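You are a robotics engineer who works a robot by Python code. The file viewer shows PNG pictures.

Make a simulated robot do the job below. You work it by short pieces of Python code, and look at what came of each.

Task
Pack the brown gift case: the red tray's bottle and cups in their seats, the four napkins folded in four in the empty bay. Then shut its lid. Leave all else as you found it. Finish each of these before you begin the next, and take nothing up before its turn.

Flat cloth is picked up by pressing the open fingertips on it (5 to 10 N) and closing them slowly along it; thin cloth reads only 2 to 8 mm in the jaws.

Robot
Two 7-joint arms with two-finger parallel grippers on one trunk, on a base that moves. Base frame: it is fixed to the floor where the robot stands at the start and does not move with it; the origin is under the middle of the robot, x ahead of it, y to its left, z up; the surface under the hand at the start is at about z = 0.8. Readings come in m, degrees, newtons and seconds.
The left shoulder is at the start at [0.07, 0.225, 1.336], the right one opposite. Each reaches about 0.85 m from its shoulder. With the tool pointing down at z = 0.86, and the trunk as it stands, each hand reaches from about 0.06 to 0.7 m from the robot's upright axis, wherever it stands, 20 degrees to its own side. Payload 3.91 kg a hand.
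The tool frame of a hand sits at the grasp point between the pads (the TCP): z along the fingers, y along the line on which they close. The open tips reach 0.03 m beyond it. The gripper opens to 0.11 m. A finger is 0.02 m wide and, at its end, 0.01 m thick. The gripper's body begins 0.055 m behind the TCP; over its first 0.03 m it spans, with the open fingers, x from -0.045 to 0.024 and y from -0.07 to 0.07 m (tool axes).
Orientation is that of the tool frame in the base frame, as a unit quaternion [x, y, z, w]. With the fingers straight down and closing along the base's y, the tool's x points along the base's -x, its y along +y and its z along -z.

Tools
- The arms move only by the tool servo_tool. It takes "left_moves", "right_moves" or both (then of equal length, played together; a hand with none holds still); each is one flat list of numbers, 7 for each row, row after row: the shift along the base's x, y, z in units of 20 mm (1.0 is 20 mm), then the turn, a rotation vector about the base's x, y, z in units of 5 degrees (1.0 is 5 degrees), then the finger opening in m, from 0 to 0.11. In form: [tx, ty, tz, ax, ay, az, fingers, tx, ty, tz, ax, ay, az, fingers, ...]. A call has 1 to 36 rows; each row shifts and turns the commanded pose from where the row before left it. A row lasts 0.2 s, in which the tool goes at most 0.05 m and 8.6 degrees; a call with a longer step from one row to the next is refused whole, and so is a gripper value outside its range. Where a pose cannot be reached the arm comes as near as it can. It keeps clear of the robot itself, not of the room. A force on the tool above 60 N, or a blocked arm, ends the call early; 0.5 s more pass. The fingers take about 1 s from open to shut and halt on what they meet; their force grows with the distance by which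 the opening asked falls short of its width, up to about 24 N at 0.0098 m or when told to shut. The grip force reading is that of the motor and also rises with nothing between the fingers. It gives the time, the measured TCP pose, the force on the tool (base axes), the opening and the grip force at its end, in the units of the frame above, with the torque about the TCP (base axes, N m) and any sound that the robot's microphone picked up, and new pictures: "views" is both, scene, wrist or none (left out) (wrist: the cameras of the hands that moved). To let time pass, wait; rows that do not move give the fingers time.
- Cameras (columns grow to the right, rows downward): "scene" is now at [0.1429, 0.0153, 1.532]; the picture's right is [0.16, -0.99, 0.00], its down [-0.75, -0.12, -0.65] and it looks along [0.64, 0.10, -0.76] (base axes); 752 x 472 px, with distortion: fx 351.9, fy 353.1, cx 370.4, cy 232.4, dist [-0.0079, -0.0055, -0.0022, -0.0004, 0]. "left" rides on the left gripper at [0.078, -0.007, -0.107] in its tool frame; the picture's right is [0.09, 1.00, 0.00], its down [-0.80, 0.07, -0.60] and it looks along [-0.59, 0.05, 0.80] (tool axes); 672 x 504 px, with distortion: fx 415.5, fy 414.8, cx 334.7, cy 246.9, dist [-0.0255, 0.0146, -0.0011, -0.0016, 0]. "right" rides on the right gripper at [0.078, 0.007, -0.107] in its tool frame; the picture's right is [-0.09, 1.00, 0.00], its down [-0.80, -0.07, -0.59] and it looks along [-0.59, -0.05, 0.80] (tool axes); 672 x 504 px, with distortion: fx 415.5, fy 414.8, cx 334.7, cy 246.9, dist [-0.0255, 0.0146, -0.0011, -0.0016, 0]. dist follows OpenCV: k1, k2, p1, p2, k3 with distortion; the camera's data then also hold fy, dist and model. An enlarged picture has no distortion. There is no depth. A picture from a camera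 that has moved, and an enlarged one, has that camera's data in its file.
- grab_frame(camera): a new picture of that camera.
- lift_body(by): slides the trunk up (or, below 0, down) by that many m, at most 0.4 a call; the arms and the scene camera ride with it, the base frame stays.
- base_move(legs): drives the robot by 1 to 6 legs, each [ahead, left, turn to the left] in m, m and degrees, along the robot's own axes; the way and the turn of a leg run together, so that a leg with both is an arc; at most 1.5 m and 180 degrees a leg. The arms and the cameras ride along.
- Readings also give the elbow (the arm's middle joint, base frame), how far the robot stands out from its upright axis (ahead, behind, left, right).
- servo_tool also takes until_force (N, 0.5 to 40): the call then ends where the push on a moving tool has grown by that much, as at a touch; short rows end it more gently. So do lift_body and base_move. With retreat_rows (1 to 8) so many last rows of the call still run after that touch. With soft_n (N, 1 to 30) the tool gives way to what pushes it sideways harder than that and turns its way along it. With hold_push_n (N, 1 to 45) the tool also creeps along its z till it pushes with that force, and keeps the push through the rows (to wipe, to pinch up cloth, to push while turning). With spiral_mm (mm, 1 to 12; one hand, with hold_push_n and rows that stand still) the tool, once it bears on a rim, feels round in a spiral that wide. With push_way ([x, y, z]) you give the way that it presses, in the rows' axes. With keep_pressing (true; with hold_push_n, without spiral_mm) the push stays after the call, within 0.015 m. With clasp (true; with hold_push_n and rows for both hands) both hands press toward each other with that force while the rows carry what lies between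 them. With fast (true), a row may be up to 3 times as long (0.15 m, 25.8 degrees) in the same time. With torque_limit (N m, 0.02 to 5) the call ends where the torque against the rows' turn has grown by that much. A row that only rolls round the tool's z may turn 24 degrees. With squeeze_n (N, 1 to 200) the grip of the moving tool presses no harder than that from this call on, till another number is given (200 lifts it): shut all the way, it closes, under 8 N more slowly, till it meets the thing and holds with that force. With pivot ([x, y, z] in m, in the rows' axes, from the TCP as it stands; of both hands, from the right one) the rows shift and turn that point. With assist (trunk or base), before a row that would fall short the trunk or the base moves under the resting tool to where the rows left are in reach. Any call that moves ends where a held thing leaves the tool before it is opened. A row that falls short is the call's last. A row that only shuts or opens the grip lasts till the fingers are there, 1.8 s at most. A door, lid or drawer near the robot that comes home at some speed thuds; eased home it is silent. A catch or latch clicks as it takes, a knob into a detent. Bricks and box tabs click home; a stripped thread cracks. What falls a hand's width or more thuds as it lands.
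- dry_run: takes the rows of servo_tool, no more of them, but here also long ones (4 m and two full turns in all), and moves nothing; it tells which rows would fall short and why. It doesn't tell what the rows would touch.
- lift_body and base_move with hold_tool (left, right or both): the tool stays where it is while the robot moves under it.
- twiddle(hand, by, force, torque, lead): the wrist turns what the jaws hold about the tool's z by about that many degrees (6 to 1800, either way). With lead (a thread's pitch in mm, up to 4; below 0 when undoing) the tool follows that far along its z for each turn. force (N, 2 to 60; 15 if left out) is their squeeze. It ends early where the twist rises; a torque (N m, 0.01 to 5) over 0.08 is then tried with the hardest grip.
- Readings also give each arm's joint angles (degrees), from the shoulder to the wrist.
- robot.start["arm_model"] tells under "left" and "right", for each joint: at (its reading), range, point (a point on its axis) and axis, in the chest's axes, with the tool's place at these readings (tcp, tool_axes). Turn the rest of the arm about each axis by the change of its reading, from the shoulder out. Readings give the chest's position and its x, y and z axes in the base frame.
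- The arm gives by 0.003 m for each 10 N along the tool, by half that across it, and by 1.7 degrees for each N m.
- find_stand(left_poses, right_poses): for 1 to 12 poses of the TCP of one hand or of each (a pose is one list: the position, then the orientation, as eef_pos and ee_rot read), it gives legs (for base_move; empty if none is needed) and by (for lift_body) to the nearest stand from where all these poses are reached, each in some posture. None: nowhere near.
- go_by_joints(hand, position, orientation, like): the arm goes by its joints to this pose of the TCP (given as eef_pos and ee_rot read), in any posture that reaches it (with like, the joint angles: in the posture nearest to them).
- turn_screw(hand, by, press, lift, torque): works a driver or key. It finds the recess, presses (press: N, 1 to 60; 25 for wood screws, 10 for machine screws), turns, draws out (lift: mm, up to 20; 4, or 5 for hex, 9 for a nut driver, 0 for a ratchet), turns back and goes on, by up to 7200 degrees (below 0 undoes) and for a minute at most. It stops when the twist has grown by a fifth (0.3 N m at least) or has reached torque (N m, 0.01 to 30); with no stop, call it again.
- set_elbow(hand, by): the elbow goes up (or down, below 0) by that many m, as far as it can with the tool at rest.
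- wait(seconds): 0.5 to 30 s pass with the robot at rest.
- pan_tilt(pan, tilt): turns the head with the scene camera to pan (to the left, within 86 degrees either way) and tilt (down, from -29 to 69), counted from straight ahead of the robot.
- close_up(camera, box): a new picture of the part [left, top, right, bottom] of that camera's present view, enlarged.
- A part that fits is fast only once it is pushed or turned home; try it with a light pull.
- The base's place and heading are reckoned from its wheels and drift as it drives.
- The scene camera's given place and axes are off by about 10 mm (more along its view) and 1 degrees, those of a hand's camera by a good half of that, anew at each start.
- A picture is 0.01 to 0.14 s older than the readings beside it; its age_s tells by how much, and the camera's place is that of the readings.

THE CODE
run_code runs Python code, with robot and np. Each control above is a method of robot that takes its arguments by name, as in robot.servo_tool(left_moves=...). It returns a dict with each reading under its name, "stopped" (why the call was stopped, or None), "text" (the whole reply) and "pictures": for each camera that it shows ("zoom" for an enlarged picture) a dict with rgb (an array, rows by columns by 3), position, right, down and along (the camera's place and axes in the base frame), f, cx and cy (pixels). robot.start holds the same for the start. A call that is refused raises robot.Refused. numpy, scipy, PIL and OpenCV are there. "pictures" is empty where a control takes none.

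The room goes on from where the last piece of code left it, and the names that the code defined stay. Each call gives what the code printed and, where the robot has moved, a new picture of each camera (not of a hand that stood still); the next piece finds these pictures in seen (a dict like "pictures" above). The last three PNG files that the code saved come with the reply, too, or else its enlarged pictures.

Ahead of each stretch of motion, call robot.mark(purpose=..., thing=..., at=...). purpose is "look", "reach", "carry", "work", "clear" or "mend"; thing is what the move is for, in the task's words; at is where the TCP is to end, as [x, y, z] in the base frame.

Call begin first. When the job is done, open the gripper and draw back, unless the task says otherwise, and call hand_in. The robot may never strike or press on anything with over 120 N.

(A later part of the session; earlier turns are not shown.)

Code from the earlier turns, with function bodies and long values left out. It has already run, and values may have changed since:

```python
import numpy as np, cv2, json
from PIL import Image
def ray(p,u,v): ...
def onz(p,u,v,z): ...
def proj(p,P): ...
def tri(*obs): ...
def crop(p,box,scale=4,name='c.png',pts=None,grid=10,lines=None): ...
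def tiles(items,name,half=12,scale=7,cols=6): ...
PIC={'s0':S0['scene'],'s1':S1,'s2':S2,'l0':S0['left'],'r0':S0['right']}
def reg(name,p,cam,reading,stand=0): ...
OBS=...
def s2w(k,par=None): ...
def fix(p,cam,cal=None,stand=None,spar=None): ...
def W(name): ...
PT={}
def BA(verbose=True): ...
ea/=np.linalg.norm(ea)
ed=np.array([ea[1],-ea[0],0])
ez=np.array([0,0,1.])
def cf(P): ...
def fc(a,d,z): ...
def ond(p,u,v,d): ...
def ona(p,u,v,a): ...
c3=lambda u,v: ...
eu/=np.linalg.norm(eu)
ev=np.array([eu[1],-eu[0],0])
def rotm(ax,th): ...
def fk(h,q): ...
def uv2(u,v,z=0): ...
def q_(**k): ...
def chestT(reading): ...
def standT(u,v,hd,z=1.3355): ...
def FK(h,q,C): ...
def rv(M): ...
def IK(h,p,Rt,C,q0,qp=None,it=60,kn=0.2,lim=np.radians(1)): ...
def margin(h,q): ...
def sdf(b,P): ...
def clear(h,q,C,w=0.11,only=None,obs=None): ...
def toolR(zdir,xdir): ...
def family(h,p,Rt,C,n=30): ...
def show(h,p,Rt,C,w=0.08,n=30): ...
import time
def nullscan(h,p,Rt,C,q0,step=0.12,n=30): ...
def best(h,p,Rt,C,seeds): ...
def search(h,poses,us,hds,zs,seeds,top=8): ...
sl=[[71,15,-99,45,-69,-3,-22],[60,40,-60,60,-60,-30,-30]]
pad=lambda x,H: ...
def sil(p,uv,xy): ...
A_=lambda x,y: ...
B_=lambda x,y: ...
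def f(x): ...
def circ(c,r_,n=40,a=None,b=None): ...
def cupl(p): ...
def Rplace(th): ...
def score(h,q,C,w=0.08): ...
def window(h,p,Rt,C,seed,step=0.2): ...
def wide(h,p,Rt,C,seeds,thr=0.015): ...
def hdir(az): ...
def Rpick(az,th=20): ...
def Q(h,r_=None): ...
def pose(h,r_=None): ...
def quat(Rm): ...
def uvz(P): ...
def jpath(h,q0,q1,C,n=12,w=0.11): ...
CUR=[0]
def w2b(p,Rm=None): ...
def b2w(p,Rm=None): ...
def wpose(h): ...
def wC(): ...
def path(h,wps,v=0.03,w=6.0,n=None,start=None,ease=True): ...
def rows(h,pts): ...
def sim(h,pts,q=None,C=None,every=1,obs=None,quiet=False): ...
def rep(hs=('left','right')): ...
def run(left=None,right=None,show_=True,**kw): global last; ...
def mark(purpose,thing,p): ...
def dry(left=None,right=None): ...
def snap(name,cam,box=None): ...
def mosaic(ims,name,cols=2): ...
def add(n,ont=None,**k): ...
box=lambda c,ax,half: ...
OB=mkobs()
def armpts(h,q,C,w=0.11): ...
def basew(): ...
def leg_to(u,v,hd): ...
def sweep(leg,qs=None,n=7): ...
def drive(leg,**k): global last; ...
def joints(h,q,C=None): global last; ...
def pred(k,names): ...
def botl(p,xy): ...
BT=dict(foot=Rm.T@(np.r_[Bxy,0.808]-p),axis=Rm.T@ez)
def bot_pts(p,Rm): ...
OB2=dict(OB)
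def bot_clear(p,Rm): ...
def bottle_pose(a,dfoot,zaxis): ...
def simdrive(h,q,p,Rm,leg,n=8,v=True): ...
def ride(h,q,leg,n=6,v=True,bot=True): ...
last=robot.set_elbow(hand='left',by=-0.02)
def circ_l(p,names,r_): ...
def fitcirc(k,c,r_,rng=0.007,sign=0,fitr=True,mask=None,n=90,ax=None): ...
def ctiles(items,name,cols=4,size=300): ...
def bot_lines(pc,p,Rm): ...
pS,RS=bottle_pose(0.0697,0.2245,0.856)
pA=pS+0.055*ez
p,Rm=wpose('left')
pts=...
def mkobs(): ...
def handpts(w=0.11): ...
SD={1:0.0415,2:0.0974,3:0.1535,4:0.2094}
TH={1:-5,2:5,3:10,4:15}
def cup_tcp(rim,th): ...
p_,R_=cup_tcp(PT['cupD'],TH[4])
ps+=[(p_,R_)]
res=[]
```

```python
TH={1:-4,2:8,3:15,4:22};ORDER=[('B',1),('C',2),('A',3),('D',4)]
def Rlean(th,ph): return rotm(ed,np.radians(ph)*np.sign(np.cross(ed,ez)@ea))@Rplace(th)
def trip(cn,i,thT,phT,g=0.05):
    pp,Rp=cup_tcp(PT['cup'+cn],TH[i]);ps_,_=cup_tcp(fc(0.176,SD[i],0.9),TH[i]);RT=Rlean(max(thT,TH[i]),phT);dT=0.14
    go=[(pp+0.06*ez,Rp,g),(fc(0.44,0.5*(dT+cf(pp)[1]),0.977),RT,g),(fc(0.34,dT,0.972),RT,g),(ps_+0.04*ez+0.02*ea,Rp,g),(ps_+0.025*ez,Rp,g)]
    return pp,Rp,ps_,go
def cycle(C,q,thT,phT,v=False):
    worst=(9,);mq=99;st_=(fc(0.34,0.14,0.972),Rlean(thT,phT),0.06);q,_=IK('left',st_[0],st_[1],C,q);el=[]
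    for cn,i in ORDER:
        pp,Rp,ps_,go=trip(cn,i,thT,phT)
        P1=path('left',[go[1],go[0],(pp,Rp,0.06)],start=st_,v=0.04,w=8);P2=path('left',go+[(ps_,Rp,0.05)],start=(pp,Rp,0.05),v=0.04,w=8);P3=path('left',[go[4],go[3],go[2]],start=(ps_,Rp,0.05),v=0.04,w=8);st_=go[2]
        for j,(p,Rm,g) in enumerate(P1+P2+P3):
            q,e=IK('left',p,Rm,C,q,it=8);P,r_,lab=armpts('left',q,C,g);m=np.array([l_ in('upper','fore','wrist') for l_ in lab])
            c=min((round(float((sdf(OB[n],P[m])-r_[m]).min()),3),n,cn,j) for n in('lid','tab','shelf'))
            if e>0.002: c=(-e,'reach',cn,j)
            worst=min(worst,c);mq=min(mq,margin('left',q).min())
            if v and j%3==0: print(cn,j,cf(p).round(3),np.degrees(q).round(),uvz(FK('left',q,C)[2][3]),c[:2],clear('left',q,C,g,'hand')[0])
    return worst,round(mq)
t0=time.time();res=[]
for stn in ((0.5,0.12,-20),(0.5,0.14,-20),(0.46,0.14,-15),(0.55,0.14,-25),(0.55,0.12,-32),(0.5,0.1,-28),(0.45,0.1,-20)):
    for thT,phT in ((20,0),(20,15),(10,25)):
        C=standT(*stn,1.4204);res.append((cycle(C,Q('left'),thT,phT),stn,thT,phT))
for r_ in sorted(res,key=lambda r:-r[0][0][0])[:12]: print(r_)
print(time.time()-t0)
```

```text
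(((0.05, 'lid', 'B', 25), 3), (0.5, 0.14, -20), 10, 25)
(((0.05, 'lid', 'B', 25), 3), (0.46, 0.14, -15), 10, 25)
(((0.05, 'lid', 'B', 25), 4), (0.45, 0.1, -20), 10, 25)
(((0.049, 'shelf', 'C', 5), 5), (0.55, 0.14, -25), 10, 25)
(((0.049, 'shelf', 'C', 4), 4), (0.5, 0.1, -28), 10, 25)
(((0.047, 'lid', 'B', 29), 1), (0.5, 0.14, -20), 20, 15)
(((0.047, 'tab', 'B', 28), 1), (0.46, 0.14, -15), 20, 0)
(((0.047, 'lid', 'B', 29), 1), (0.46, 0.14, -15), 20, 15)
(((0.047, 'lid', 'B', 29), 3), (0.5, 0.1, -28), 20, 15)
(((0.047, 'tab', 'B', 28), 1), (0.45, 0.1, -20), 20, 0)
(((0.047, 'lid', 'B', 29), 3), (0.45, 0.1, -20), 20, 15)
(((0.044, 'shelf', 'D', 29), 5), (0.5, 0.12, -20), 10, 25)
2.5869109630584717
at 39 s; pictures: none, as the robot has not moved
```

```python
B_st=(0.51,0.14,-21)
C=standT(*B_st,1.4204);print(cycle(C,Q('left'),10,22,True))
p,Rm=wpose('left');pUp=p+0.095*ez
pts=path('left',[(pUp,Rm,0.088)],v=0.015);q,w=sim('left',pts,every=3)
ride('left',q,leg_to(*B_st),bot=False)
```

```text
B 0 [0.356 0.141 0.974] [ 33.  52. -57.  99. -49. -32. -33.] [0.866 0.471 1.262] (0.084, 'shelf') (0.025, 'wl', 'hand')
B 3 [0.449 0.147 0.977] [ 26.  68. -56. 107. -45. -24. -35.] [0.926 0.441 1.313] (0.071, 'shelf') (0.049, 'wl', 'hand')
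B 6 [0.525 0.152 0.934] [ 32.  63. -58.  92. -67. -20. -36.] [0.905 0.458 1.298] (0.069, 'shelf') (0.09, 'wl', 'hand')
B 9 [0.527 0.152 0.865] [ 31.  54. -62.  78. -62. -21. -44.] [0.874 0.465 1.263] (0.106, 'shelf') (0.031, 'table', 'hand')
B 12 [0.522 0.152 0.939] [ 31.  64. -57.  94. -66. -20. -36.] [0.91  0.455 1.302] (0.068, 'shelf') (0.087, 'wl', 'hand')
B 15 [0.432 0.146 0.977] [ 26.  66. -55. 107. -43. -25. -35.] [0.921 0.442 1.304] (0.077, 'shelf') (0.049, 'wl', 'hand')
B 18 [0.318 0.132 0.97 ] [ 37.  43. -57.  93. -58. -36. -30.] [0.822 0.488 1.244] (0.085, 'shelf') (0.054, 'wl', 'hand')
B 21 [0.223 0.053 0.96 ] [ 49.  13. -61.  65. -80. -40. -17.] [0.663 0.514 1.235] (0.061, 'lid') (0.03, 'lid', 'hand')
B 24 [0.176 0.043 0.914] [ 54.  -4. -66.  33. -71. -35. -31.] [0.571 0.499 1.256] (0.05, 'lid') (0.014, 'lid', 'hand')
B 27 [0.218 0.047 0.959] [ 50.  11. -62.  63. -81. -40. -16.] [0.652 0.514 1.237] (0.056, 'lid') (0.025, 'lid', 'hand')
B 30 [0.304 0.101 0.971] [ 37.  39. -58.  93. -63. -39. -25.] [0.803 0.491 1.234] (0.083, 'lid') (0.066, 'wl', 'hand')
C 0 [0.354 0.146 0.974] [ 32.  51. -55.  98. -50. -32. -34.] [0.863 0.47  1.258] (0.085, 'shelf') (0.029, 'wl', 'hand')
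C 3 [0.437 0.186 0.977] [ 28.  65. -53. 100. -46. -21. -39.] [0.915 0.448 1.301] (0.067, 'shelf') (0.049, 'wl', 'hand')
C 6 [0.506 0.233 0.934] [ 36.  58. -57.  82. -62. -27. -45.] [0.884 0.473 1.286] (0.065, 'shelf') (0.072, 'wf', 'hand')
C 9 [0.508 0.235 0.865] [ 35.  49. -61.  68. -54. -28. -53.] [0.852 0.478 1.257] (0.1, 'shelf') (0.031, 'table', 'hand')
C 12 [0.505 0.232 0.938] [ 35.  58. -56.  83. -61. -27. -45.] [0.888 0.471 1.288] (0.063, 'shelf') (0.07, 'wf', 'hand')
C 15 [0.427 0.18  0.977] [ 28.  63. -52. 100. -47. -23. -39.] [0.91  0.449 1.294] (0.07, 'shelf') (0.049, 'wl', 'hand')
C 18 [0.326 0.135 0.971] [ 35.  45. -56.  95. -55. -37. -32.] [0.834 0.48  1.244] (0.089, 'shelf') (0.047, 'wl', 'hand')
C 21 [0.222 0.098 0.96 ] [ 49.  14. -61.  64. -75. -48. -22.] [0.666 0.516 1.236] (0.073, 'lid') (0.063, 'lid', 'hand')
C 24 [0.176 0.094 0.914] [ 54.  -2. -66.  35. -63. -45. -36.] [0.583 0.502 1.252] (0.061, 'lid') (0.05, 'lid', 'hand')
C 27 [0.213 0.096 0.958] [ 51.  11. -62.  60. -75. -48. -23.] [0.649 0.517 1.241] (0.071, 'lid') (0.061, 'lid', 'hand')
C 30 [0.301 0.121 0.971] [ 38.  38. -57.  91. -61. -41. -28.] [0.799 0.493 1.235] (0.088, 'shelf') (0.069, 'wl', 'hand')
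A 0 [0.354 0.142 0.974] [ 31.  52. -55.  99. -50. -34. -34.] [0.865 0.468 1.257] (0.087, 'shelf') (0.029, 'wl', 'hand')
A 3 [0.453 0.152 0.977] [ 22.  69. -55. 110. -38. -30. -37.] [0.933 0.432 1.314] (0.083, 'shelf') (0.051, 'wl', 'hand')
A 6 [0.578 0.16  0.95 ] [ 17.  81. -57. 109. -38. -28. -41.] [0.959 0.414 1.362] (0.084, 'shelf') (0.112, 'table', 'hand')
A 9 [0.605 0.161 0.883] [ 16.  72. -61.  97. -36. -33. -48.] [0.943 0.418 1.318] (0.119, 'shelf') (0.048, 'table', 'hand')
A 12 [0.605 0.161 0.915] [ 17.  76. -59. 103. -40. -33. -44.] [0.951 0.417 1.339] (0.101, 'shelf') (0.08, 'table', 'hand')
A 15 [0.534 0.157 0.965] [ 19.  78. -56. 111. -39. -28. -38.] [0.954 0.419 1.35 ] (0.08, 'shelf') (0.103, 'wl', 'hand')
A 18 [0.409 0.147 0.976] [ 25.  62. -54. 107. -41. -34. -37.] [0.909 0.444 1.285] (0.09, 'shelf') (0.038, 'wl', 'hand')
A 21 [0.298 0.142 0.969] [ 37.  37. -56.  90. -57. -47. -33.] [0.796 0.489 1.229] (0.095, 'lid') (0.07, 'wl', 'hand')
A 24 [0.19  0.148 0.952] [ 54.   5. -61.  44. -65. -54. -38.] [0.613 0.516 1.253] (0.074, 'shelf') (0.077, 'wf', 'hand')
A 27 [0.176 0.148 0.93 ] [ 55.   0. -63.  35. -57. -51. -44.] [0.59  0.509 1.257] (0.078, 'shelf') (0.074, 'wf', 'hand')
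A 30 [0.256 0.146 0.967] [ 44.  26. -59.  76. -64. -50. -30.] [0.731 0.511 1.231] (0.088, 'shelf') (0.081, 'wf', 'hand')
A 33 [0.34  0.14  0.972] [ 32.  49. -57. 100. -45. -40. -35.] [0.856 0.469 1.25 ] (0.093, 'lid') (0.037, 'wl', 'hand')
D 0 [0.353 0.148 0.974] [ 31.  52. -57. 101. -44. -39. -36.] [0.866 0.466 1.257] (0.094, 'shelf') (0.03, 'wl', 'hand')
D 3 [0.441 0.194 0.977] [ 25.  67. -57. 105. -31. -33. -42.] [0.924 0.439 1.306] (0.085, 'shelf') (0.05, 'wl', 'hand')
D 6 [0.559 0.238 0.952] [ 24.  74. -58.  98. -37. -30. -47.] [0.943 0.43  1.336] (0.072, 'shelf') (0.114, 'table', 'hand')
D 9 [0.586 0.247 0.883] [ 24.  65. -62.  85. -33. -33. -56.] [0.92  0.437 1.296] (0.107, 'shelf') (0.049, 'table', 'hand')
D 12 [0.586 0.247 0.916] [ 25.  69. -60.  90. -38. -34. -52.] [0.931 0.435 1.315] (0.088, 'shelf') (0.082, 'table', 'hand')
D 15 [0.512 0.221 0.967] [ 24.  72. -57. 102. -36. -31. -44.] [0.939 0.432 1.329] (0.072, 'shelf') (0.083, 'wl', 'hand')
D 18 [0.397 0.165 0.976] [ 26.  60. -57. 106. -33. -41. -41.] [0.901 0.448 1.278] (0.099, 'shelf') (0.031, 'wl', 'hand')
D 21 [0.296 0.155 0.969] [ 35.  37. -57.  90. -49. -54. -38.] [0.796 0.485 1.224] (0.085, 'lid') (0.071, 'wf', 'hand')
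D 24 [0.192 0.202 0.953] [ 54.   6. -60.  41. -52. -57. -51.] [0.618 0.518 1.254] (0.073, 'shelf') (0.026, 'wf', 'hand')
D 27 [0.176 0.201 0.929] [ 56.  -1. -63.  28. -44. -52. -57.] [0.584 0.509 1.261] (0.075, 'shelf') (0.018, 'wf', 'hand')
D 30 [0.242 0.191 0.965] [ 47.  22. -60.  67. -56. -55. -40.] [0.71  0.516 1.235] (0.086, 'shelf') (0.039, 'wf', 'hand')
D 33 [0.327 0.149 0.972] [ 34.  47. -61.  99. -40. -48. -37.] [0.842 0.476 1.245] (0.078, 'lid') (0.048, 'wl', 'hand')
((0.05, 'lid', 'B', 24), 3)
0 [0.245 0.741 0.876] [ 50  -1 -69  32 -44 -50 -47] e0.000 elb [0.481 0.532 1.235] (0.052, 'lid', 'upper') (0.017, 'wr', 'hand')
3 [0.245 0.741 0.912] [ 51   3 -65  42 -52 -56 -42] e0.000 elb [0.499 0.544 1.238] (0.063, 'lid', 'upper') (0.026, 'wr', 'hand')
6 [0.245 0.741 0.951] [ 52   5 -61  48 -61 -60 -36] e0.000 elb [0.509 0.551 1.242] (0.063, 'shelf', 'upper') (0.02, 'wr', 'hand')
8 [0.245 0.741 0.966] [ 52   6 -58  50 -65 -62 -34] e0.000 elb [0.51  0.552 1.244] (0.061, 'shelf', 'upper') (0.028, 'wr', 'hand')
  ride [0.069 0.143 0.966] [0.51  0.552 1.244] [(0.03, 'wr', 'hand'), (0.061, 'shelf', 'upper')] 
  ride [0.092 0.144 0.966] [0.531 0.546 1.244] [(0.045, 'wr', 'hand'), (0.065, 'shelf', 'upper')] 
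  ride [0.115 0.146 0.966] [0.552 0.539 1.244] [(0.065, 'wr', 'hand'), (0.069, 'shelf', 'upper')] 
  ride [0.138 0.147 0.966] [0.574 0.532 1.244] [(0.073, 'shelf', 'upper'), (0.079, 'wf', 'hand')] 
  ride [0.161 0.148 0.966] [0.595 0.525 1.244] [(0.077, 'shelf', 'fore'), (0.078, 'wf', 'hand')] 
  ride [0.184 0.149 0.966] [0.616 0.517 1.244] [(0.077, 'wf', 'hand'), (0.079, 'shelf', 'fore')]
at 39 s; pictures: none, as the robot has not moved
```

```python
p,Rm=wpose('left');pUp=p+0.095*ez
mark('clear','bottle',pUp)
pts=[(p,Rm,0.089)]+path('left',[(pUp,Rm,0.089)],v=0.015,start=(p,Rm,0.089))
run(left=pts)
reg('l10',robot.grab_frame(camera='left')['pictures']['left'],'left',last,CUR[0])
Image.fromarray(PIC['l10']['rgb']).save('a.png')
if last['stopped'] is None:
    leg=leg_to(*B_st);C_,w=ride('left',Q('left'),leg,v=False);print(w)
    if w[0]>0.02:
        mark('reach','cup',fc(0.184,0.149,0.966));drive(leg);rep(['left'])
```

```text
t 41.5 stopped None chest z 1.4204
left uvz [0.245 0.741 0.966] case [0.0691 0.1423 0.9665] F [-1.9, 0.8, -0.4] T [-0.13, -0.38, -0.15] w 0.0892 gf 0.0 
   q [51.4, 6.0, -57.9, 51.7, -66.1, -63.0, -32.8] elb [0.516 0.553 1.242] [(0.062, 'shelf', 'upper'), (0.074, 'lid', 'upper')]
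  >> left joints allow a turn about the tool's z of: [190.0, -280.0]
   err mm [-0.3  0.2  0.4] deg [ 0.1 -0.   0. ]
(0.033, 'wr', 'hand')
stand 3 [0.509 0.14 ] -21.1 None
t 43.2 stopped None chest z 1.4205
left uvz [0.361 0.715 0.967] case [0.1869 0.149  0.967 ] F [-0.7, 0.2, -0.2] T [-0.05, -0.15, -0.12] w 0.0892 gf 0.0 
   q [51.4, 6.2, -58.5, 52.0, -65.7, -63.1, -33.0] elb [0.621 0.518 1.242] [(0.08, 'shelf', 'fore'), (0.082, 'lid', 'wrist')]
at 43 s; pictures: scene, right, left, a.png
```

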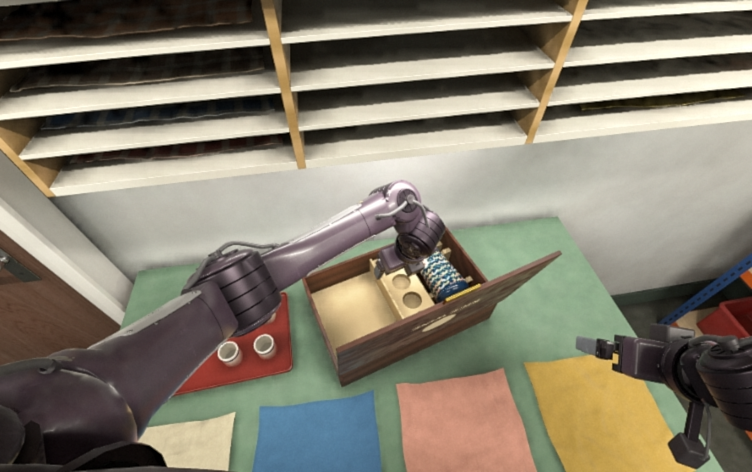

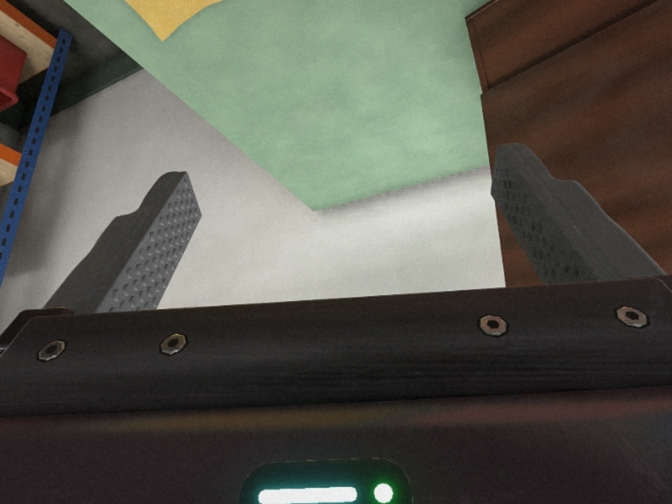

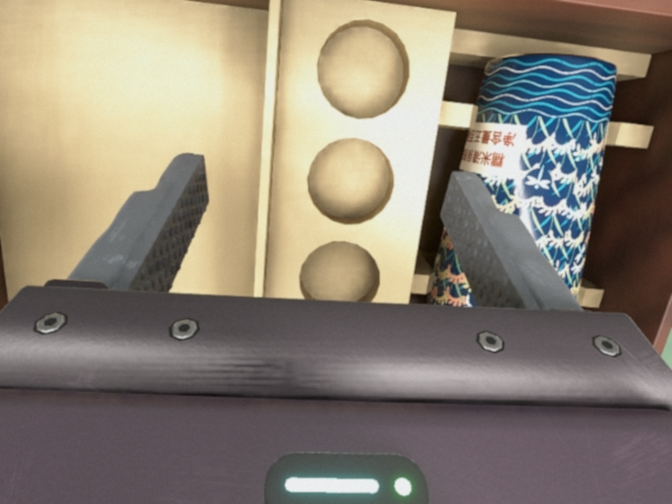

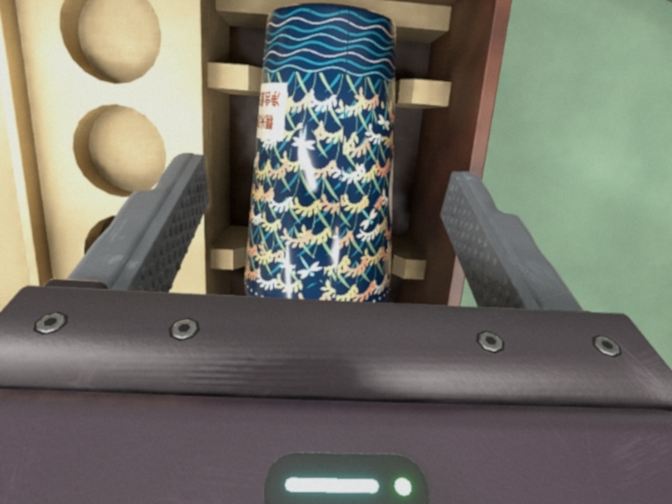

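```python
for c in ('scene','left','right'): reg(c[0]+'11',seen[c],c,last,CUR[0])
a=snap('zs11a','scene',[200,270,440,440]);b=snap('zs11b','scene',[370,215,590,400])
items=[]
for k,n,r0,sg in (('l11','seat4',0.0229,1),('l11','seat3',0.0229,1),('l11','seat2',0.0229,1),('l10','seat3',0.0229,1),('l10','seat4',0.0229,1),('zs11b','seat2',0.0229,1),('zs11a','cupA',0.022,-1),('zs11a','cupB',0.022,-1)):
    cc,r_,uv=fitcirc(k,PT[n],r0,sign=sg,fitr=False,mask=(lambda B:B[:,1]<296) if k[0]=='l' else None);print(k,n,((cf(cc)-cf(PT[n]))*1000).round(1));items.append((k,cc,r_));add(n,**{k:tuple(uv)})
ctiles(items,'a.png')
cands=[(n,k,*proj(W(k),PT[n])[0]) for k,ns in (('zs11a',['case_nl','case_flt','cream_fr','blue_fl','blue_fr','pink_fl']),('zs11b',['case_nr','pink_fl','pink_fr','yel_fl','tab_fr']),('l11',['blk_fr','crad_rn','crad_rf']),('r11',['case_nr','yel_fr','tab_fr'])) for n in ns]
tiles([(n+' '+k,PIC[k],round(u),round(v)) for n,k,u,v in cands],'b.png',half=12,scale=8,cols=6);print([(n,k,round(u),round(v)) for n,k,u,v in cands])
```

```text
l11 seat4 [-2.4  0.   0. ]
l11 seat3 [-2.5  0.1  0. ]
l11 seat2 [-2.2  1.   0. ]
l10 seat3 [-1.1 -0.3  0. ]
l10 seat4 [-1.  -0.2  0. ]
zs11b seat2 [0.1 0.2 0. ]
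zs11a cupA [0.4 0.5 0. ]
zs11a cupB [0.5 0.4 0. ]
cell 300 300
[('case_nl', 'zs11a', 437, 323), ('case_flt', 'zs11a', 327, 21), ('cream_fr', 'zs11a', 144, 392), ('blue_fl', 'zs11a', 211, 377), ('blue_fr', 'zs11a', 524, 331), ('pink_fl', 'zs11a', 586, 314), ('case_nr', 'zs11b', 398, 262), ('pink_fl', 'zs11b', 161, 428), ('pink_fr', 'zs11b', 434, 388), ('yel_fl', 'zs11b', 486, 376), ('tab_fr', 'zs11b', 574, 5), ('blk_fr', 'l11', 452, 14), ('crad_rn', 'l11', 643, 147), ('crad_rf', 'l11', 648, 125), ('case_nr', 'r11', 466, 16), ('yel_fr', 'r11', 160, 40), ('tab_fr', 'r11', 312, 212)]
at 43 s; pictures: a.png, b.png
```

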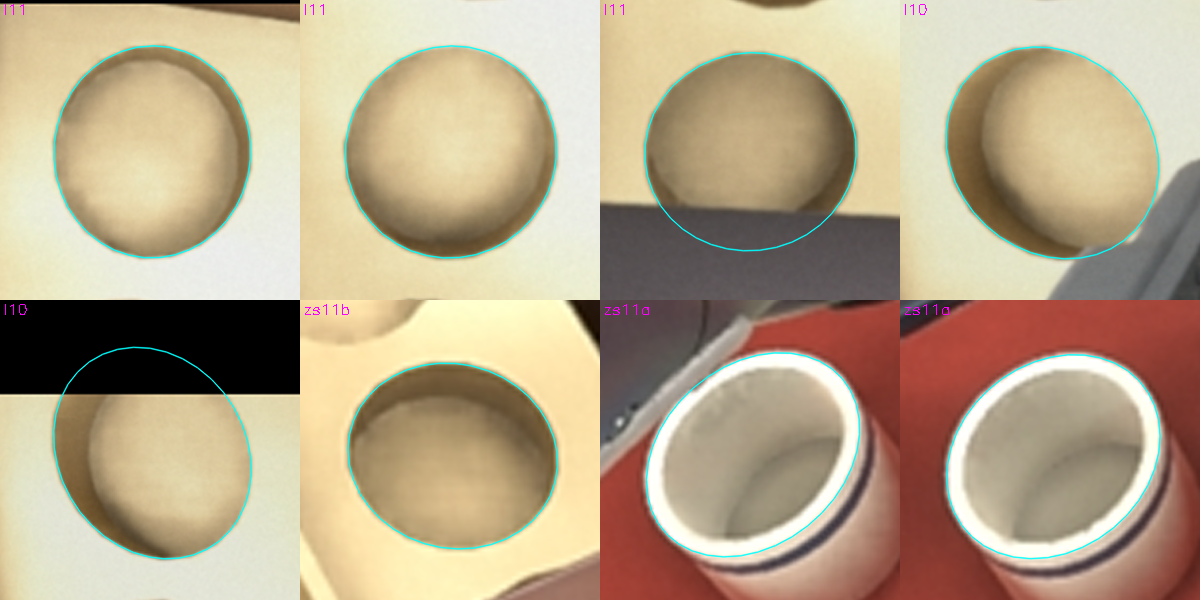

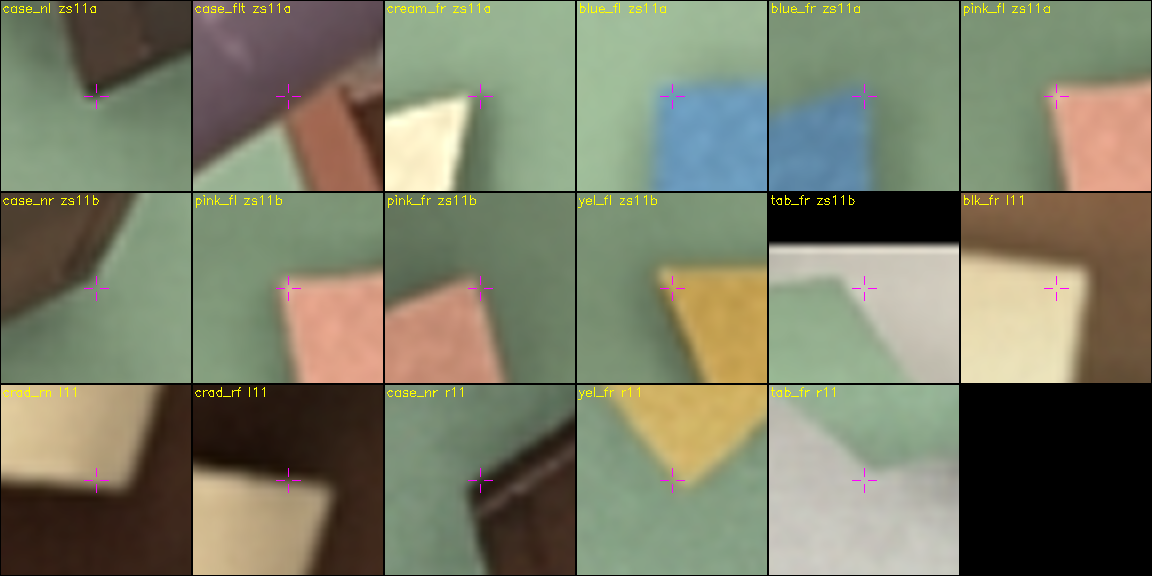

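```python
for n,uv in dict(case_nl=(436,323.5),cream_fr=(143,391.5),blue_fl=(209,376),blue_fr=(525,329.5),pink_fl=(585,312.5)).items(): add(n,zs11a=uv)
for n,uv in dict(case_nr=(397.5,261),pink_fl=(160,426.7),pink_fr=(433.5,386.5),yel_fl=(484,373.5),tab_fr=(571,3.5)).items(): add(n,zs11b=uv)
add('blk_fr',l11=(456,11.5));add('crad_rn',l11=(647,148.3));add('crad_rf',l11=(653.7,125.8));add('case_nr',r11=(464.3,16.7));add('yel_fr',r11=(161.7,41.3))
T=BA()
for n in ('seat4','seat3','seat2'): print(n,cf(PT[n]),(cf(onz(W('l11'),*OBS[n]['l11'],PT[n][2]))-cf(PT[n]))*1000)
def withg(wps,g): return [(p,Rm,g) for p,Rm,_ in wps]
def go_to_cup(cn,i):
    pp,Rp,ps_,go=trip(cn,i,10,22)
    hover=pp+0.04*ez
    wps=withg([go[2],go[1]],0.062)+[(hover+0.025*ez,Rp,0.062),(hover,Rp,0.062)]
    return pp,Rp,wps
pp,Rp,wps=go_to_cup('B',1)
pts=path('left',wps,v=0.035,w=7);print(len(pts),sim('left',pts,every=3)[1],dry(left=pts))
mark('reach','cup',pp)
run(left=pts)
```

```text
scene [-5.2  0.2 -7.9] [-0.04 -0.99  0.26] sd [0.8 0.7 0.6] [0.06 0.05 0.03]
left [ 0.5  4.5 -1.7] [-0.11  0.48  0.79] sd [0.3 0.4 0.5] [0.06 0.05 0.05]
right [-1.3  3.7  2. ] [-0.59 -0.71  0.15] sd [0.3 0.4 0.5] [0.08 0.06 0.08]
table 0.8023 0.0009 cost 101.9 stands {0: array([0., 0., 0.]), 1: array([ 1.26, -1.68,  0.06]), 2: array([ 3.25, -0.68, -0.27]), 3: array([ 3.04, -0.07, -0.19])}
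big [('yel_fr', 'zs9d', array([-2.1, -1.7])), ('bot_top', 'zl4', array([-2.9, -0.4])), ('seat4', 'l9', array([3.2, 1. ])), ('seat3', 'l9', array([3. , 0.9]))]
seat4 [0.175  0.2092 0.8748] [-0.3223 -0.137   0.    ]
seat3 [0.1751 0.1534 0.8748] [-0.5233 -0.1649  0.    ]
seat2 [0.1745 0.0973 0.8748] [-0.1772  0.0419  0.    ]
0 [0.374 0.71  0.967] [ 50  10 -58  57 -66 -61 -32] e0.000 elb [0.643 0.516 1.237] (0.084, 'shelf', 'fore') (0.08, 'wf', 'hand')
3 [0.461 0.679 0.97 ] [ 36  35 -53  88 -60 -47 -32] e0.000 elb [0.788 0.492 1.224] (0.095, 'shelf', 'fore') (0.065, 'wl', 'hand')
6 [0.558 0.653 0.975] [ 23  58 -48 104 -49 -31 -37] e0.000 elb [0.895 0.448 1.267] (0.087, 'shelf', 'fore') (0.029, 'wl', 'hand')
9 [0.647 0.635 0.969] [ 21  67 -47 104 -57 -23 -35] e0.000 elb [0.926 0.438 1.305] (0.066, 'shelf', 'fore') (0.057, 'wl', 'hand')
12 [0.689 0.627 0.92 ] [ 28  58 -51  87 -72 -24 -39] e0.000 elb [0.893 0.458 1.275] (0.084, 'shelf', 'fore') (0.083, 'wl', 'hand')
13 [0.689 0.627 0.905] [ 27  57 -52  85 -70 -24 -41] e0.000 elb [0.888 0.458 1.269] (0.093, 'shelf', 'fore') (0.071, 'table', 'hand')
14 (0.022, 'wl', 'hand') every row is in reach
t 46.4 stopped None chest z 1.4205
left uvz [0.688 0.627 0.904] case [0.5263 0.1528 0.9041] F [-1.4, 0.6, 0.0] T [-0.03, -0.09, 0.01] w 0.0612 gf 0.2 
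   q [26.6, 57.5, -51.9, 86.3, -69.7, -24.4, -40.0] elb [0.891 0.457 1.27 ] [(0.093, 'shelf', 'fore'), (0.146, 'wl', 'flange')]
  >> left joints allow a turn about the tool's z of: [140.0, -220.0]
   err mm [ 0.3 -0.8 -1. ] deg [ 0.1  0.  -0.1]
at 46 s; pictures: scene, left
```

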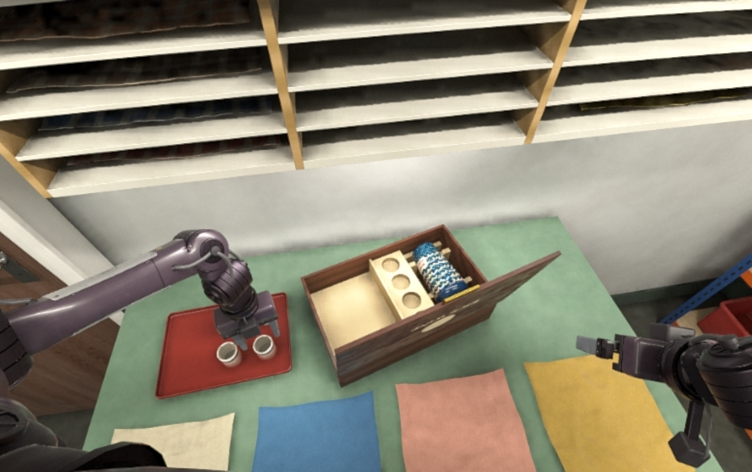

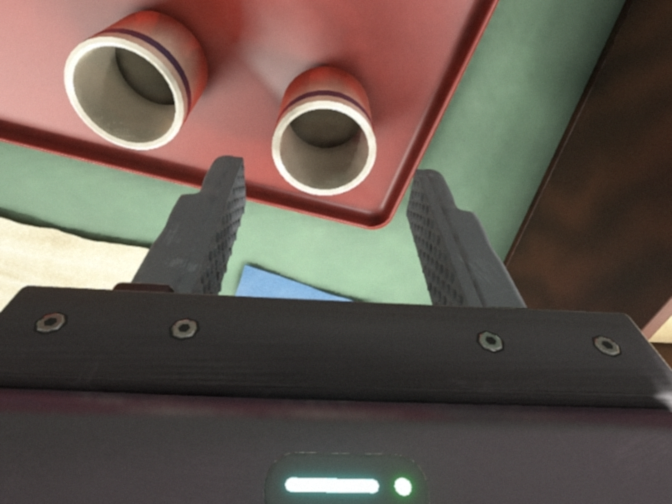

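```python
NP=[12]
def handpic(h='left'):
    k=h[0]+str(NP[0]);NP[0]+=1;snap(k,h);return k
def cupfit(k,c):
    cc,r_,uv=fitcirc(k,c,0.022,sign=-1,rng=0.005,mask=lambda B:B[:,1]<292)
    o=W(k)['position'];return cc,r_,o+(cc-o)*0.02205/r_
k=handpic()
for n in 'AB':
    cc,r_,c2=cupfit(k,PT['cup'+n]);print(n,((cc-PT['cup'+n])*1000).round(1),round(r_,5),((c2-PT['cup'+n])*1000).round(1))
ctiles([(k,cc,r_)],'a.png',1)
print(PT['cupB'])
```

```text
A [2.3 0.8 0. ] 0.02168 [ 1.3  2.2 -2.7]
B [2.4 1.9 0. ] 0.02172 [ 1.2  2.  -2.4]
cell 300 300
[0.8409 0.3974 0.8515]
at 46 s; pictures: a.png
```

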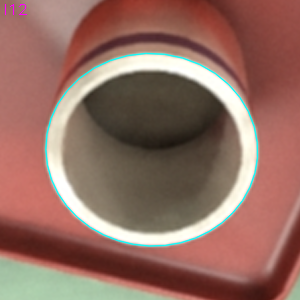

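```python
def grasp_cup(cn,i,k):
    cc,r_,c2=cupfit(k,PT['cup'+cn]);c=0.5*(cc+c2);print('cup offset',((c-PT['cup'+cn])*1000).round(1))
    pp,Rp=cup_tcp(c,TH[i])
    mark('reach','cup',pp)
    run(left=path('left',[(pp,Rp,0.056)],v=0.012)+[(pp,Rp,0.056),(pp,Rp,0.0)],squeeze_n=14)
    k2=handpic();p,Rm=wpose('left')
    cc,r_,c2=cupfit(k2,np.r_[(p+Rm[:,1]*0+(c-p)-Rm[:,1]*((c-p)@Rm[:,1]))]);print('rim in tool',Rm.T@(cc-p),r_,Rm.T@(c2-p))
    return k2,cc,r_,c2,p,Rm
G=grasp_cup('B',1,k);ctiles([G[:3]],'a.png',1,500)
```

```text
cup offset [ 1.8  2.  -1.2]
t 48.8 stopped None chest z 1.4205
left uvz [0.691 0.628 0.865] case [0.5292 0.1543 0.8646] F [0.1, -0.4, 2.1] T [0.13, 0.01, 0.03] w 0.0427 gf 13.5 
   q [25.4, 54.1, -54.0, 79.2, -63.7, -24.3, -45.9] elb [0.88  0.456 1.255] [(0.114, 'shelf', 'fore'), (0.123, 'wl', 'flange')]
  >> left_mean force: [0.21, -0.65, -0.06]
  >> right_mean force: [0.43, -0.18, 0.02]
  >> left joints allow a turn about the tool's z of: [140.0, -360.0]
   err mm [ 0.3 -0.1  0.7] deg [-0.2  0.   0. ]
rim in tool [-0.0008 -0.0006  0.0144] 0.021943058471335746 [-0.0011 -0.0006  0.015 ]
cell 500 500
at 49 s; pictures: scene, left, a.png
```

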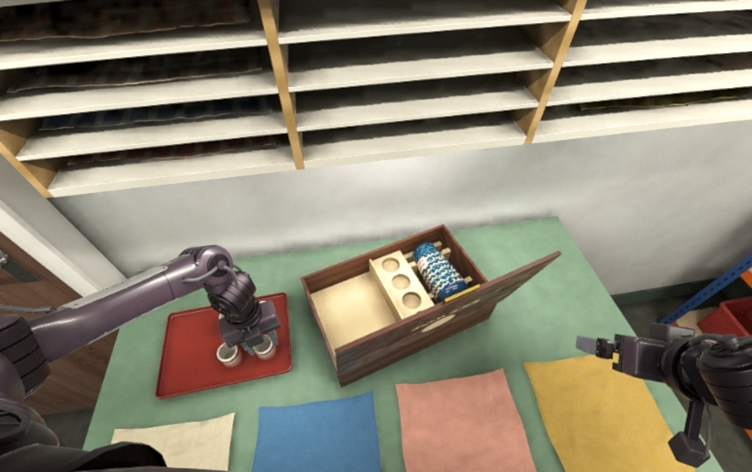

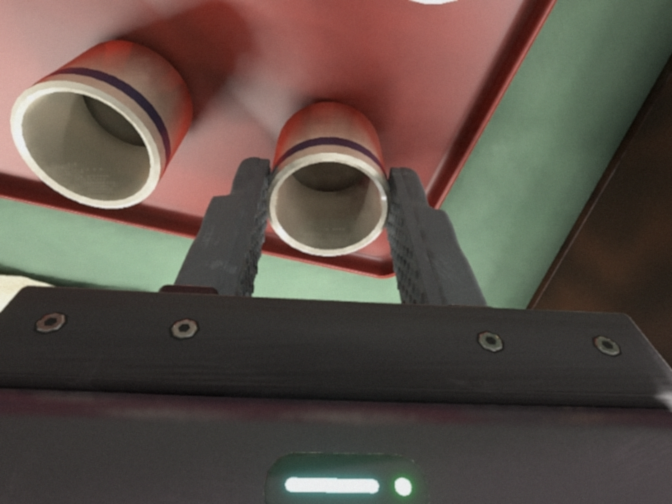

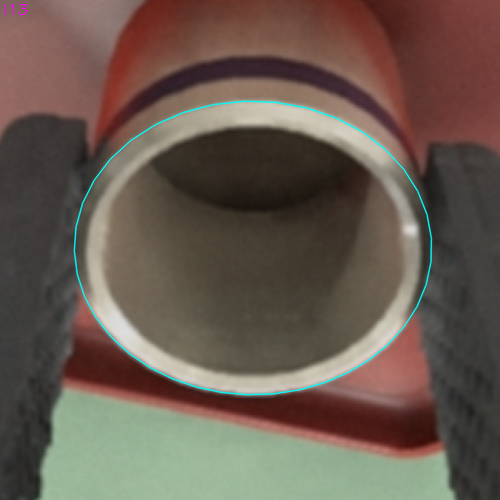

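```python
SEAT={1:fc(0.1745,0.0413,0.8748),2:PT['seat2'].copy(),3:PT['seat3'].copy(),4:PT['seat4'].copy()}
def carry_cup(cn,i,G,hov=0.02):
    k2,cc,r_,c2,p,Rm=G
    global CT
    CT=dict(rim=Rm.T@(0.5*(cc+c2)-p),up=Rm.T@ez,R=Rm)
    pp,Rp,ps_,go=trip(cn,i,10,22)
    ph=SEAT[i]+(0.043+hov)*ez-Rm@CT['rim']
    wps=[(p+0.06*ez,Rm,0),(go[1][0]+0.004*ez,go[1][1],0),(go[2][0]+0.004*ez,go[2][1],0),(ph+0.012*ez+0.03*ea+0.003*ed,Rm,0),(ph,Rm,0)]
    pts=path('left',wps,v=0.028,w=6)
    q,w=sim('left',withg(pts,0.044),quiet=True)
    def cupc(p_,R_):
        up=R_@CT['up'];b=p_+R_@CT['rim']-0.043*up;y=R_[:,1];P=circ(b,0.022,12,np.cross(y,up),y);return min((round(float(sdf(OB2[n],P).min()),3),n) for n in ('wl','wf','wn','lid','block'))
    cw=min(cupc(a,b) for a,b,g in pts);d=dry(left=pts);print(len(pts),w,cw,np.degrees(q).round(),d)
    if w[0]>0.008 and cw[0]>0.005 and d.startswith('every'):
        mark('carry','cup',ph-(hov+0.018)*ez);run(left=pts)
carry_cup('B',1,G)
```

```text
20 (0.023, 'lid', 'hand') (0.008, 'block') [ 57.   0. -68.  43. -78. -33. -20.] every row is in reach
t 53.2 stopped None chest z 1.4212
left uvz [0.318 0.617 0.952] case [0.1729 0.0431 0.9523] F [-1.0, -0.3, 0.3] T [0.06, -0.12, -0.08] w 0.0423 gf 13.0 
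   q [60.4, 1.7, -76.7, 46.9, -77.2, -25.4, -14.9] elb [0.589 0.529 1.277] [(0.044, 'lid', 'flange'), (0.05, 'shelf', 'upper')]
  >> left joints allow a turn about the tool's z of: [200.0, -230.0]
   err mm [-0.3 -1.  -0.1] deg [-0.  -0.1 -0.1]
at 53 s; pictures: scene, left
```

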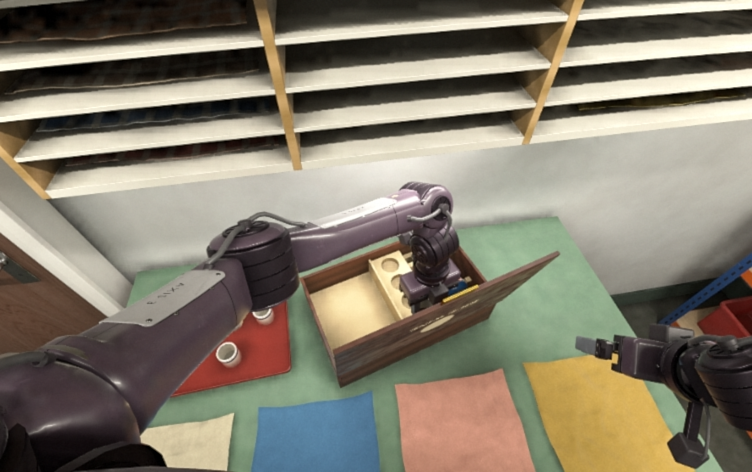

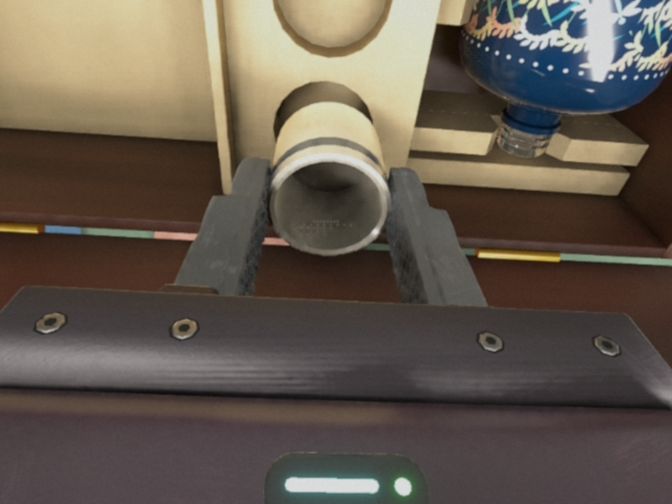

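```python
def align(i,show=True):
    k=handpic();pc=W(k);p,Rm=wpose('left');up=Rm@CT['up'];y=Rm[:,1];x=np.cross(y,up)
    rim,rr_,_=fitcirc(k,p+Rm@CT['rim'],0.0219,sign=0,rng=0.0014,fitr=False,ax=(x,y))
    bot=rim-0.043*up
    hull=cv2.convexHull(np.vstack([proj(pc,circ(rim,0.0235,40,x,y)),proj(pc,circ(bot,0.0228,40,x,y))]).astype(np.float32))
    msk=lambda B:np.array([cv2.pointPolygonTest(hull,(float(u),float(v)),False)<0 and v<150 for u,v in B])
    se,rs_,_=fitcirc(k,SEAT[i],0.0229,sign=1,rng=0.0042,fitr=False,mask=msk)
    print('rim moved mm',((Rm.T@(rim-p)-CT['rim'])*1000).round(1),'seat vs model',((cf(se)-cf(SEAT[i]))*1000).round(1),'seat - cup bottom (a,d,z)',((cf(se)-cf(bot))*1000).round(1))
    if show: crop(pc,(235,20,425,270),4,'a.png',grid=0,lines=[proj(pc,circ(rim,0.0219,60,x,y)),proj(pc,circ(bot,0.0219,60,x,y)),proj(pc,circ(se,0.0229,60))])
    return k,se,bot,p,Rm
AL=align(1)
```

```text
rim moved mm [ 0.3 -0.  -0. ] seat vs model [1.3 0.1 0. ] seat - cup bottom (a,d,z) [  2.3  -0.2 -19.9]
at 53 s; pictures: a.png
```

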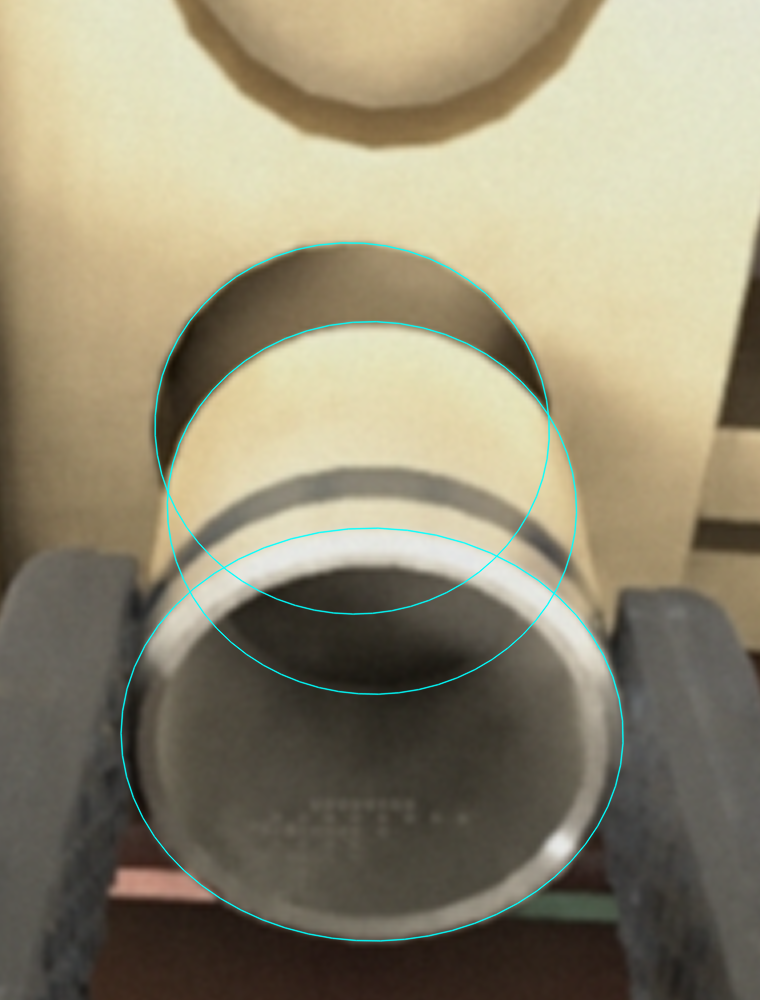

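```python
def insert(AL):
    k,se,bot,p,Rm=AL;dl=se-bot;dz=dl[2];dl=dl*[1,1,0]
    goal=p+dl+(dz-0.018)*ez
    pts=[(p+dl*0.6+dz*0.25*ez,CT['R'],0),(p+dl+dz*0.55*ez,CT['R'],0)]+[(p+dl+z_*ez,CT['R'],0) for z_ in np.arange(dz*0.55-0.004,dz-0.0225,-0.004)]
    mark('carry','cup',goal)
    run(left=pts,until_force=6)
    print('above seated mm',((wpose('left')[0]-goal)*1000).round(1))
    return goal
goal=insert(AL)
```

```text
t 55.7 stopped stopped in row 9 (left hand): the force on the tool changed by as much as was asked; the commanded pose now lies on the row's line, as far along as the tool got chest z 1.4211
left uvz [0.32  0.616 0.919] case [0.1746 0.0423 0.9187] F [-2.3, -0.6, -0.2] T [0.06, -0.28, -0.05] w 0.0423 gf 13.4 
   q [58.3, -0.3, -78.7, 41.1, -72.1, -24.6, -19.5] elb [0.582 0.519 1.267] [(0.037, 'lid', 'flange'), (0.061, 'tab', 'wrist')]
  >> left joints allow a turn about the tool's z of: [200.0, -250.0]
  >> stopped in row 9 (left hand): the force on the tool changed by as much as was asked; the commanded pose now lies on the row's line, as far along as the tool got
   err mm [-0.7 -0.6  5.3] deg [-0.1 -0.1 -0.1]
above seated mm [-0.7 -0.6  4.3]
at 56 s; pictures: scene, left
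```

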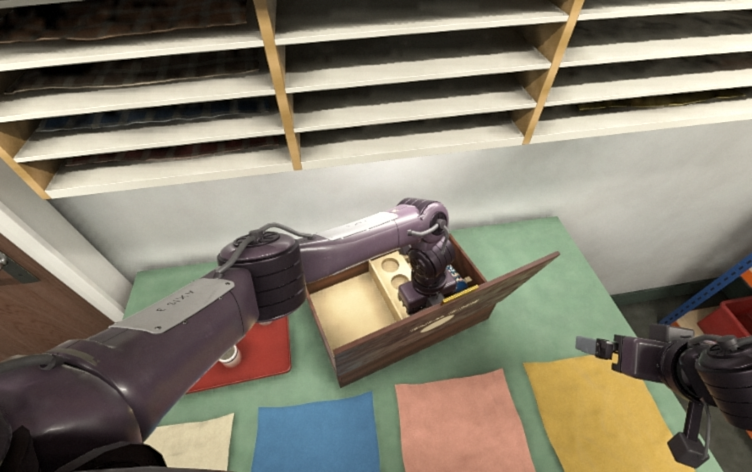

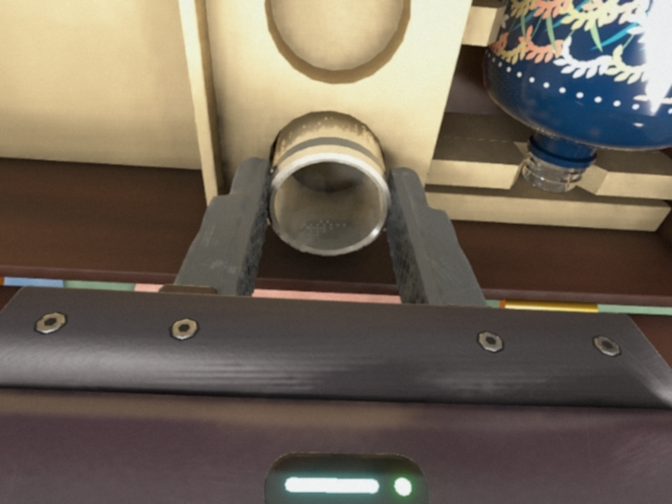

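```python
k=handpic();pc=W(k)
se,_,_=fitcirc(k,SEAT[2],0.0229,sign=1,rng=0.003,fitr=False)
p,Rm=wpose('left');print('cup rim z',(p+Rm@CT['rim'])[2])
crop(pc,(250,0,430,260),4,'a.png',grid=0,lines=[proj(pc,circ(se-dz*ez,0.0229,60)) for dz in (0,0.014,0.018)])
c=W('zs11b');se,_,_=fitcirc('zs11b',SEAT[2],0.0229,sign=1,rng=0.003,fitr=False);u,v=proj(c,se)[0]
crop(c,(u-40,v-40,u+40,v+40),8,'b.png',grid=0,lines=[proj(c,circ(se-dz*ez,0.0229,60)) for dz in (0,0.014,0.018)])
```

```text
cup rim z 0.9040630299515638
at 56 s; pictures: a.png, b.png
```

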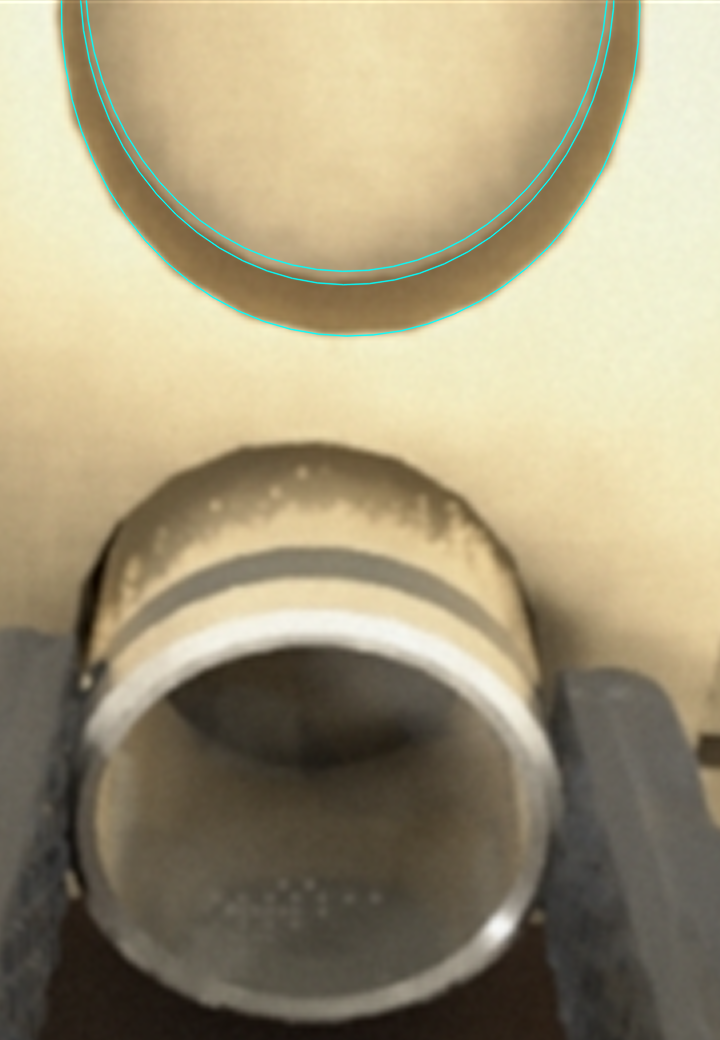

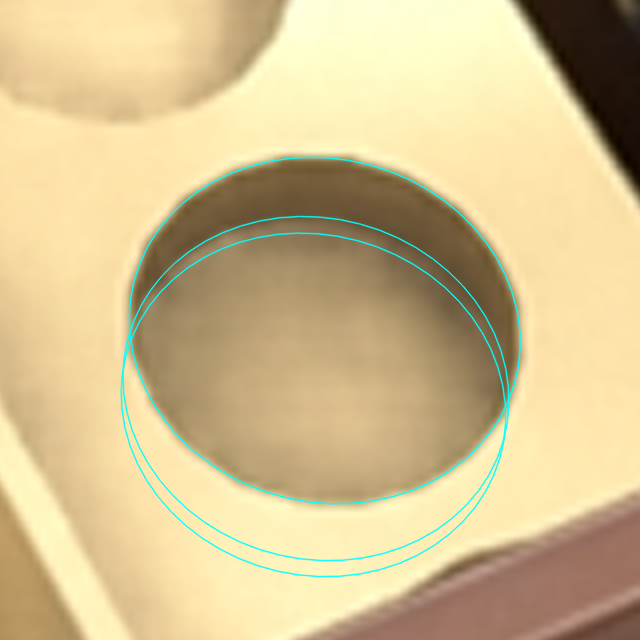

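```python
def release_to(cn,i):
    p,Rm=wpose('left')
    mark('clear','cup',p+0.035*ez)
    run(left=[(p,Rm,0.054)],show_=False)
    pp,Rp,wps=go_to_cup(cn,i)
    pts=path('left',[(p+0.03*ez,Rm,0.054),(p+0.045*ez+0.04*ea,Rm,0.056)]+wps,v=0.035,w=7)
    q,w=sim('left',pts,quiet=True);d=dry(left=pts);print(len(pts),w,np.degrees(q).round(),d)
    if w[0]>0.006 and d.startswith('every'):
        mark('reach','cup',pp);run(left=pts)
release_to('C',2)
k=handpic()
cc,r_,c2=cupfit(k,PT['cupC']);print(((cc-PT['cupC'])*1000).round(1),round(r_,5),((c2-PT['cupC'])*1000).round(1));ctiles([(k,cc,r_)],'a.png',1)
```

```text
16 (0.018, 'lid', 'hand') [ 46.  57. -76.  77. -56. -23. -42.] every row is in reach
t 60.6 stopped None chest z 1.4215
left uvz [0.693 0.712 0.906] case [0.5078 0.2354 0.9056] F [-0.5, -0.1, -0.2] T [0.02, -0.13, -0.15] w 0.0616 gf 0.1 
   q [54.4, 57.3, -87.8, 79.2, -53.7, -19.1, -36.5] elb [0.867 0.51  1.318] [(0.039, 'shelf', 'fore'), (0.135, 'wl', 'flange')]
  >> left joints allow a turn about the tool's z of: [160.0, -360.0]
   err mm [-0.  -0.4 -0. ] deg [0.  0.4 0.1]
[1.9 1.3 0. ] 0.02183 [ 1.3  1.3 -1.8]
cell 300 300
at 61 s; pictures: scene, left, a.png
```

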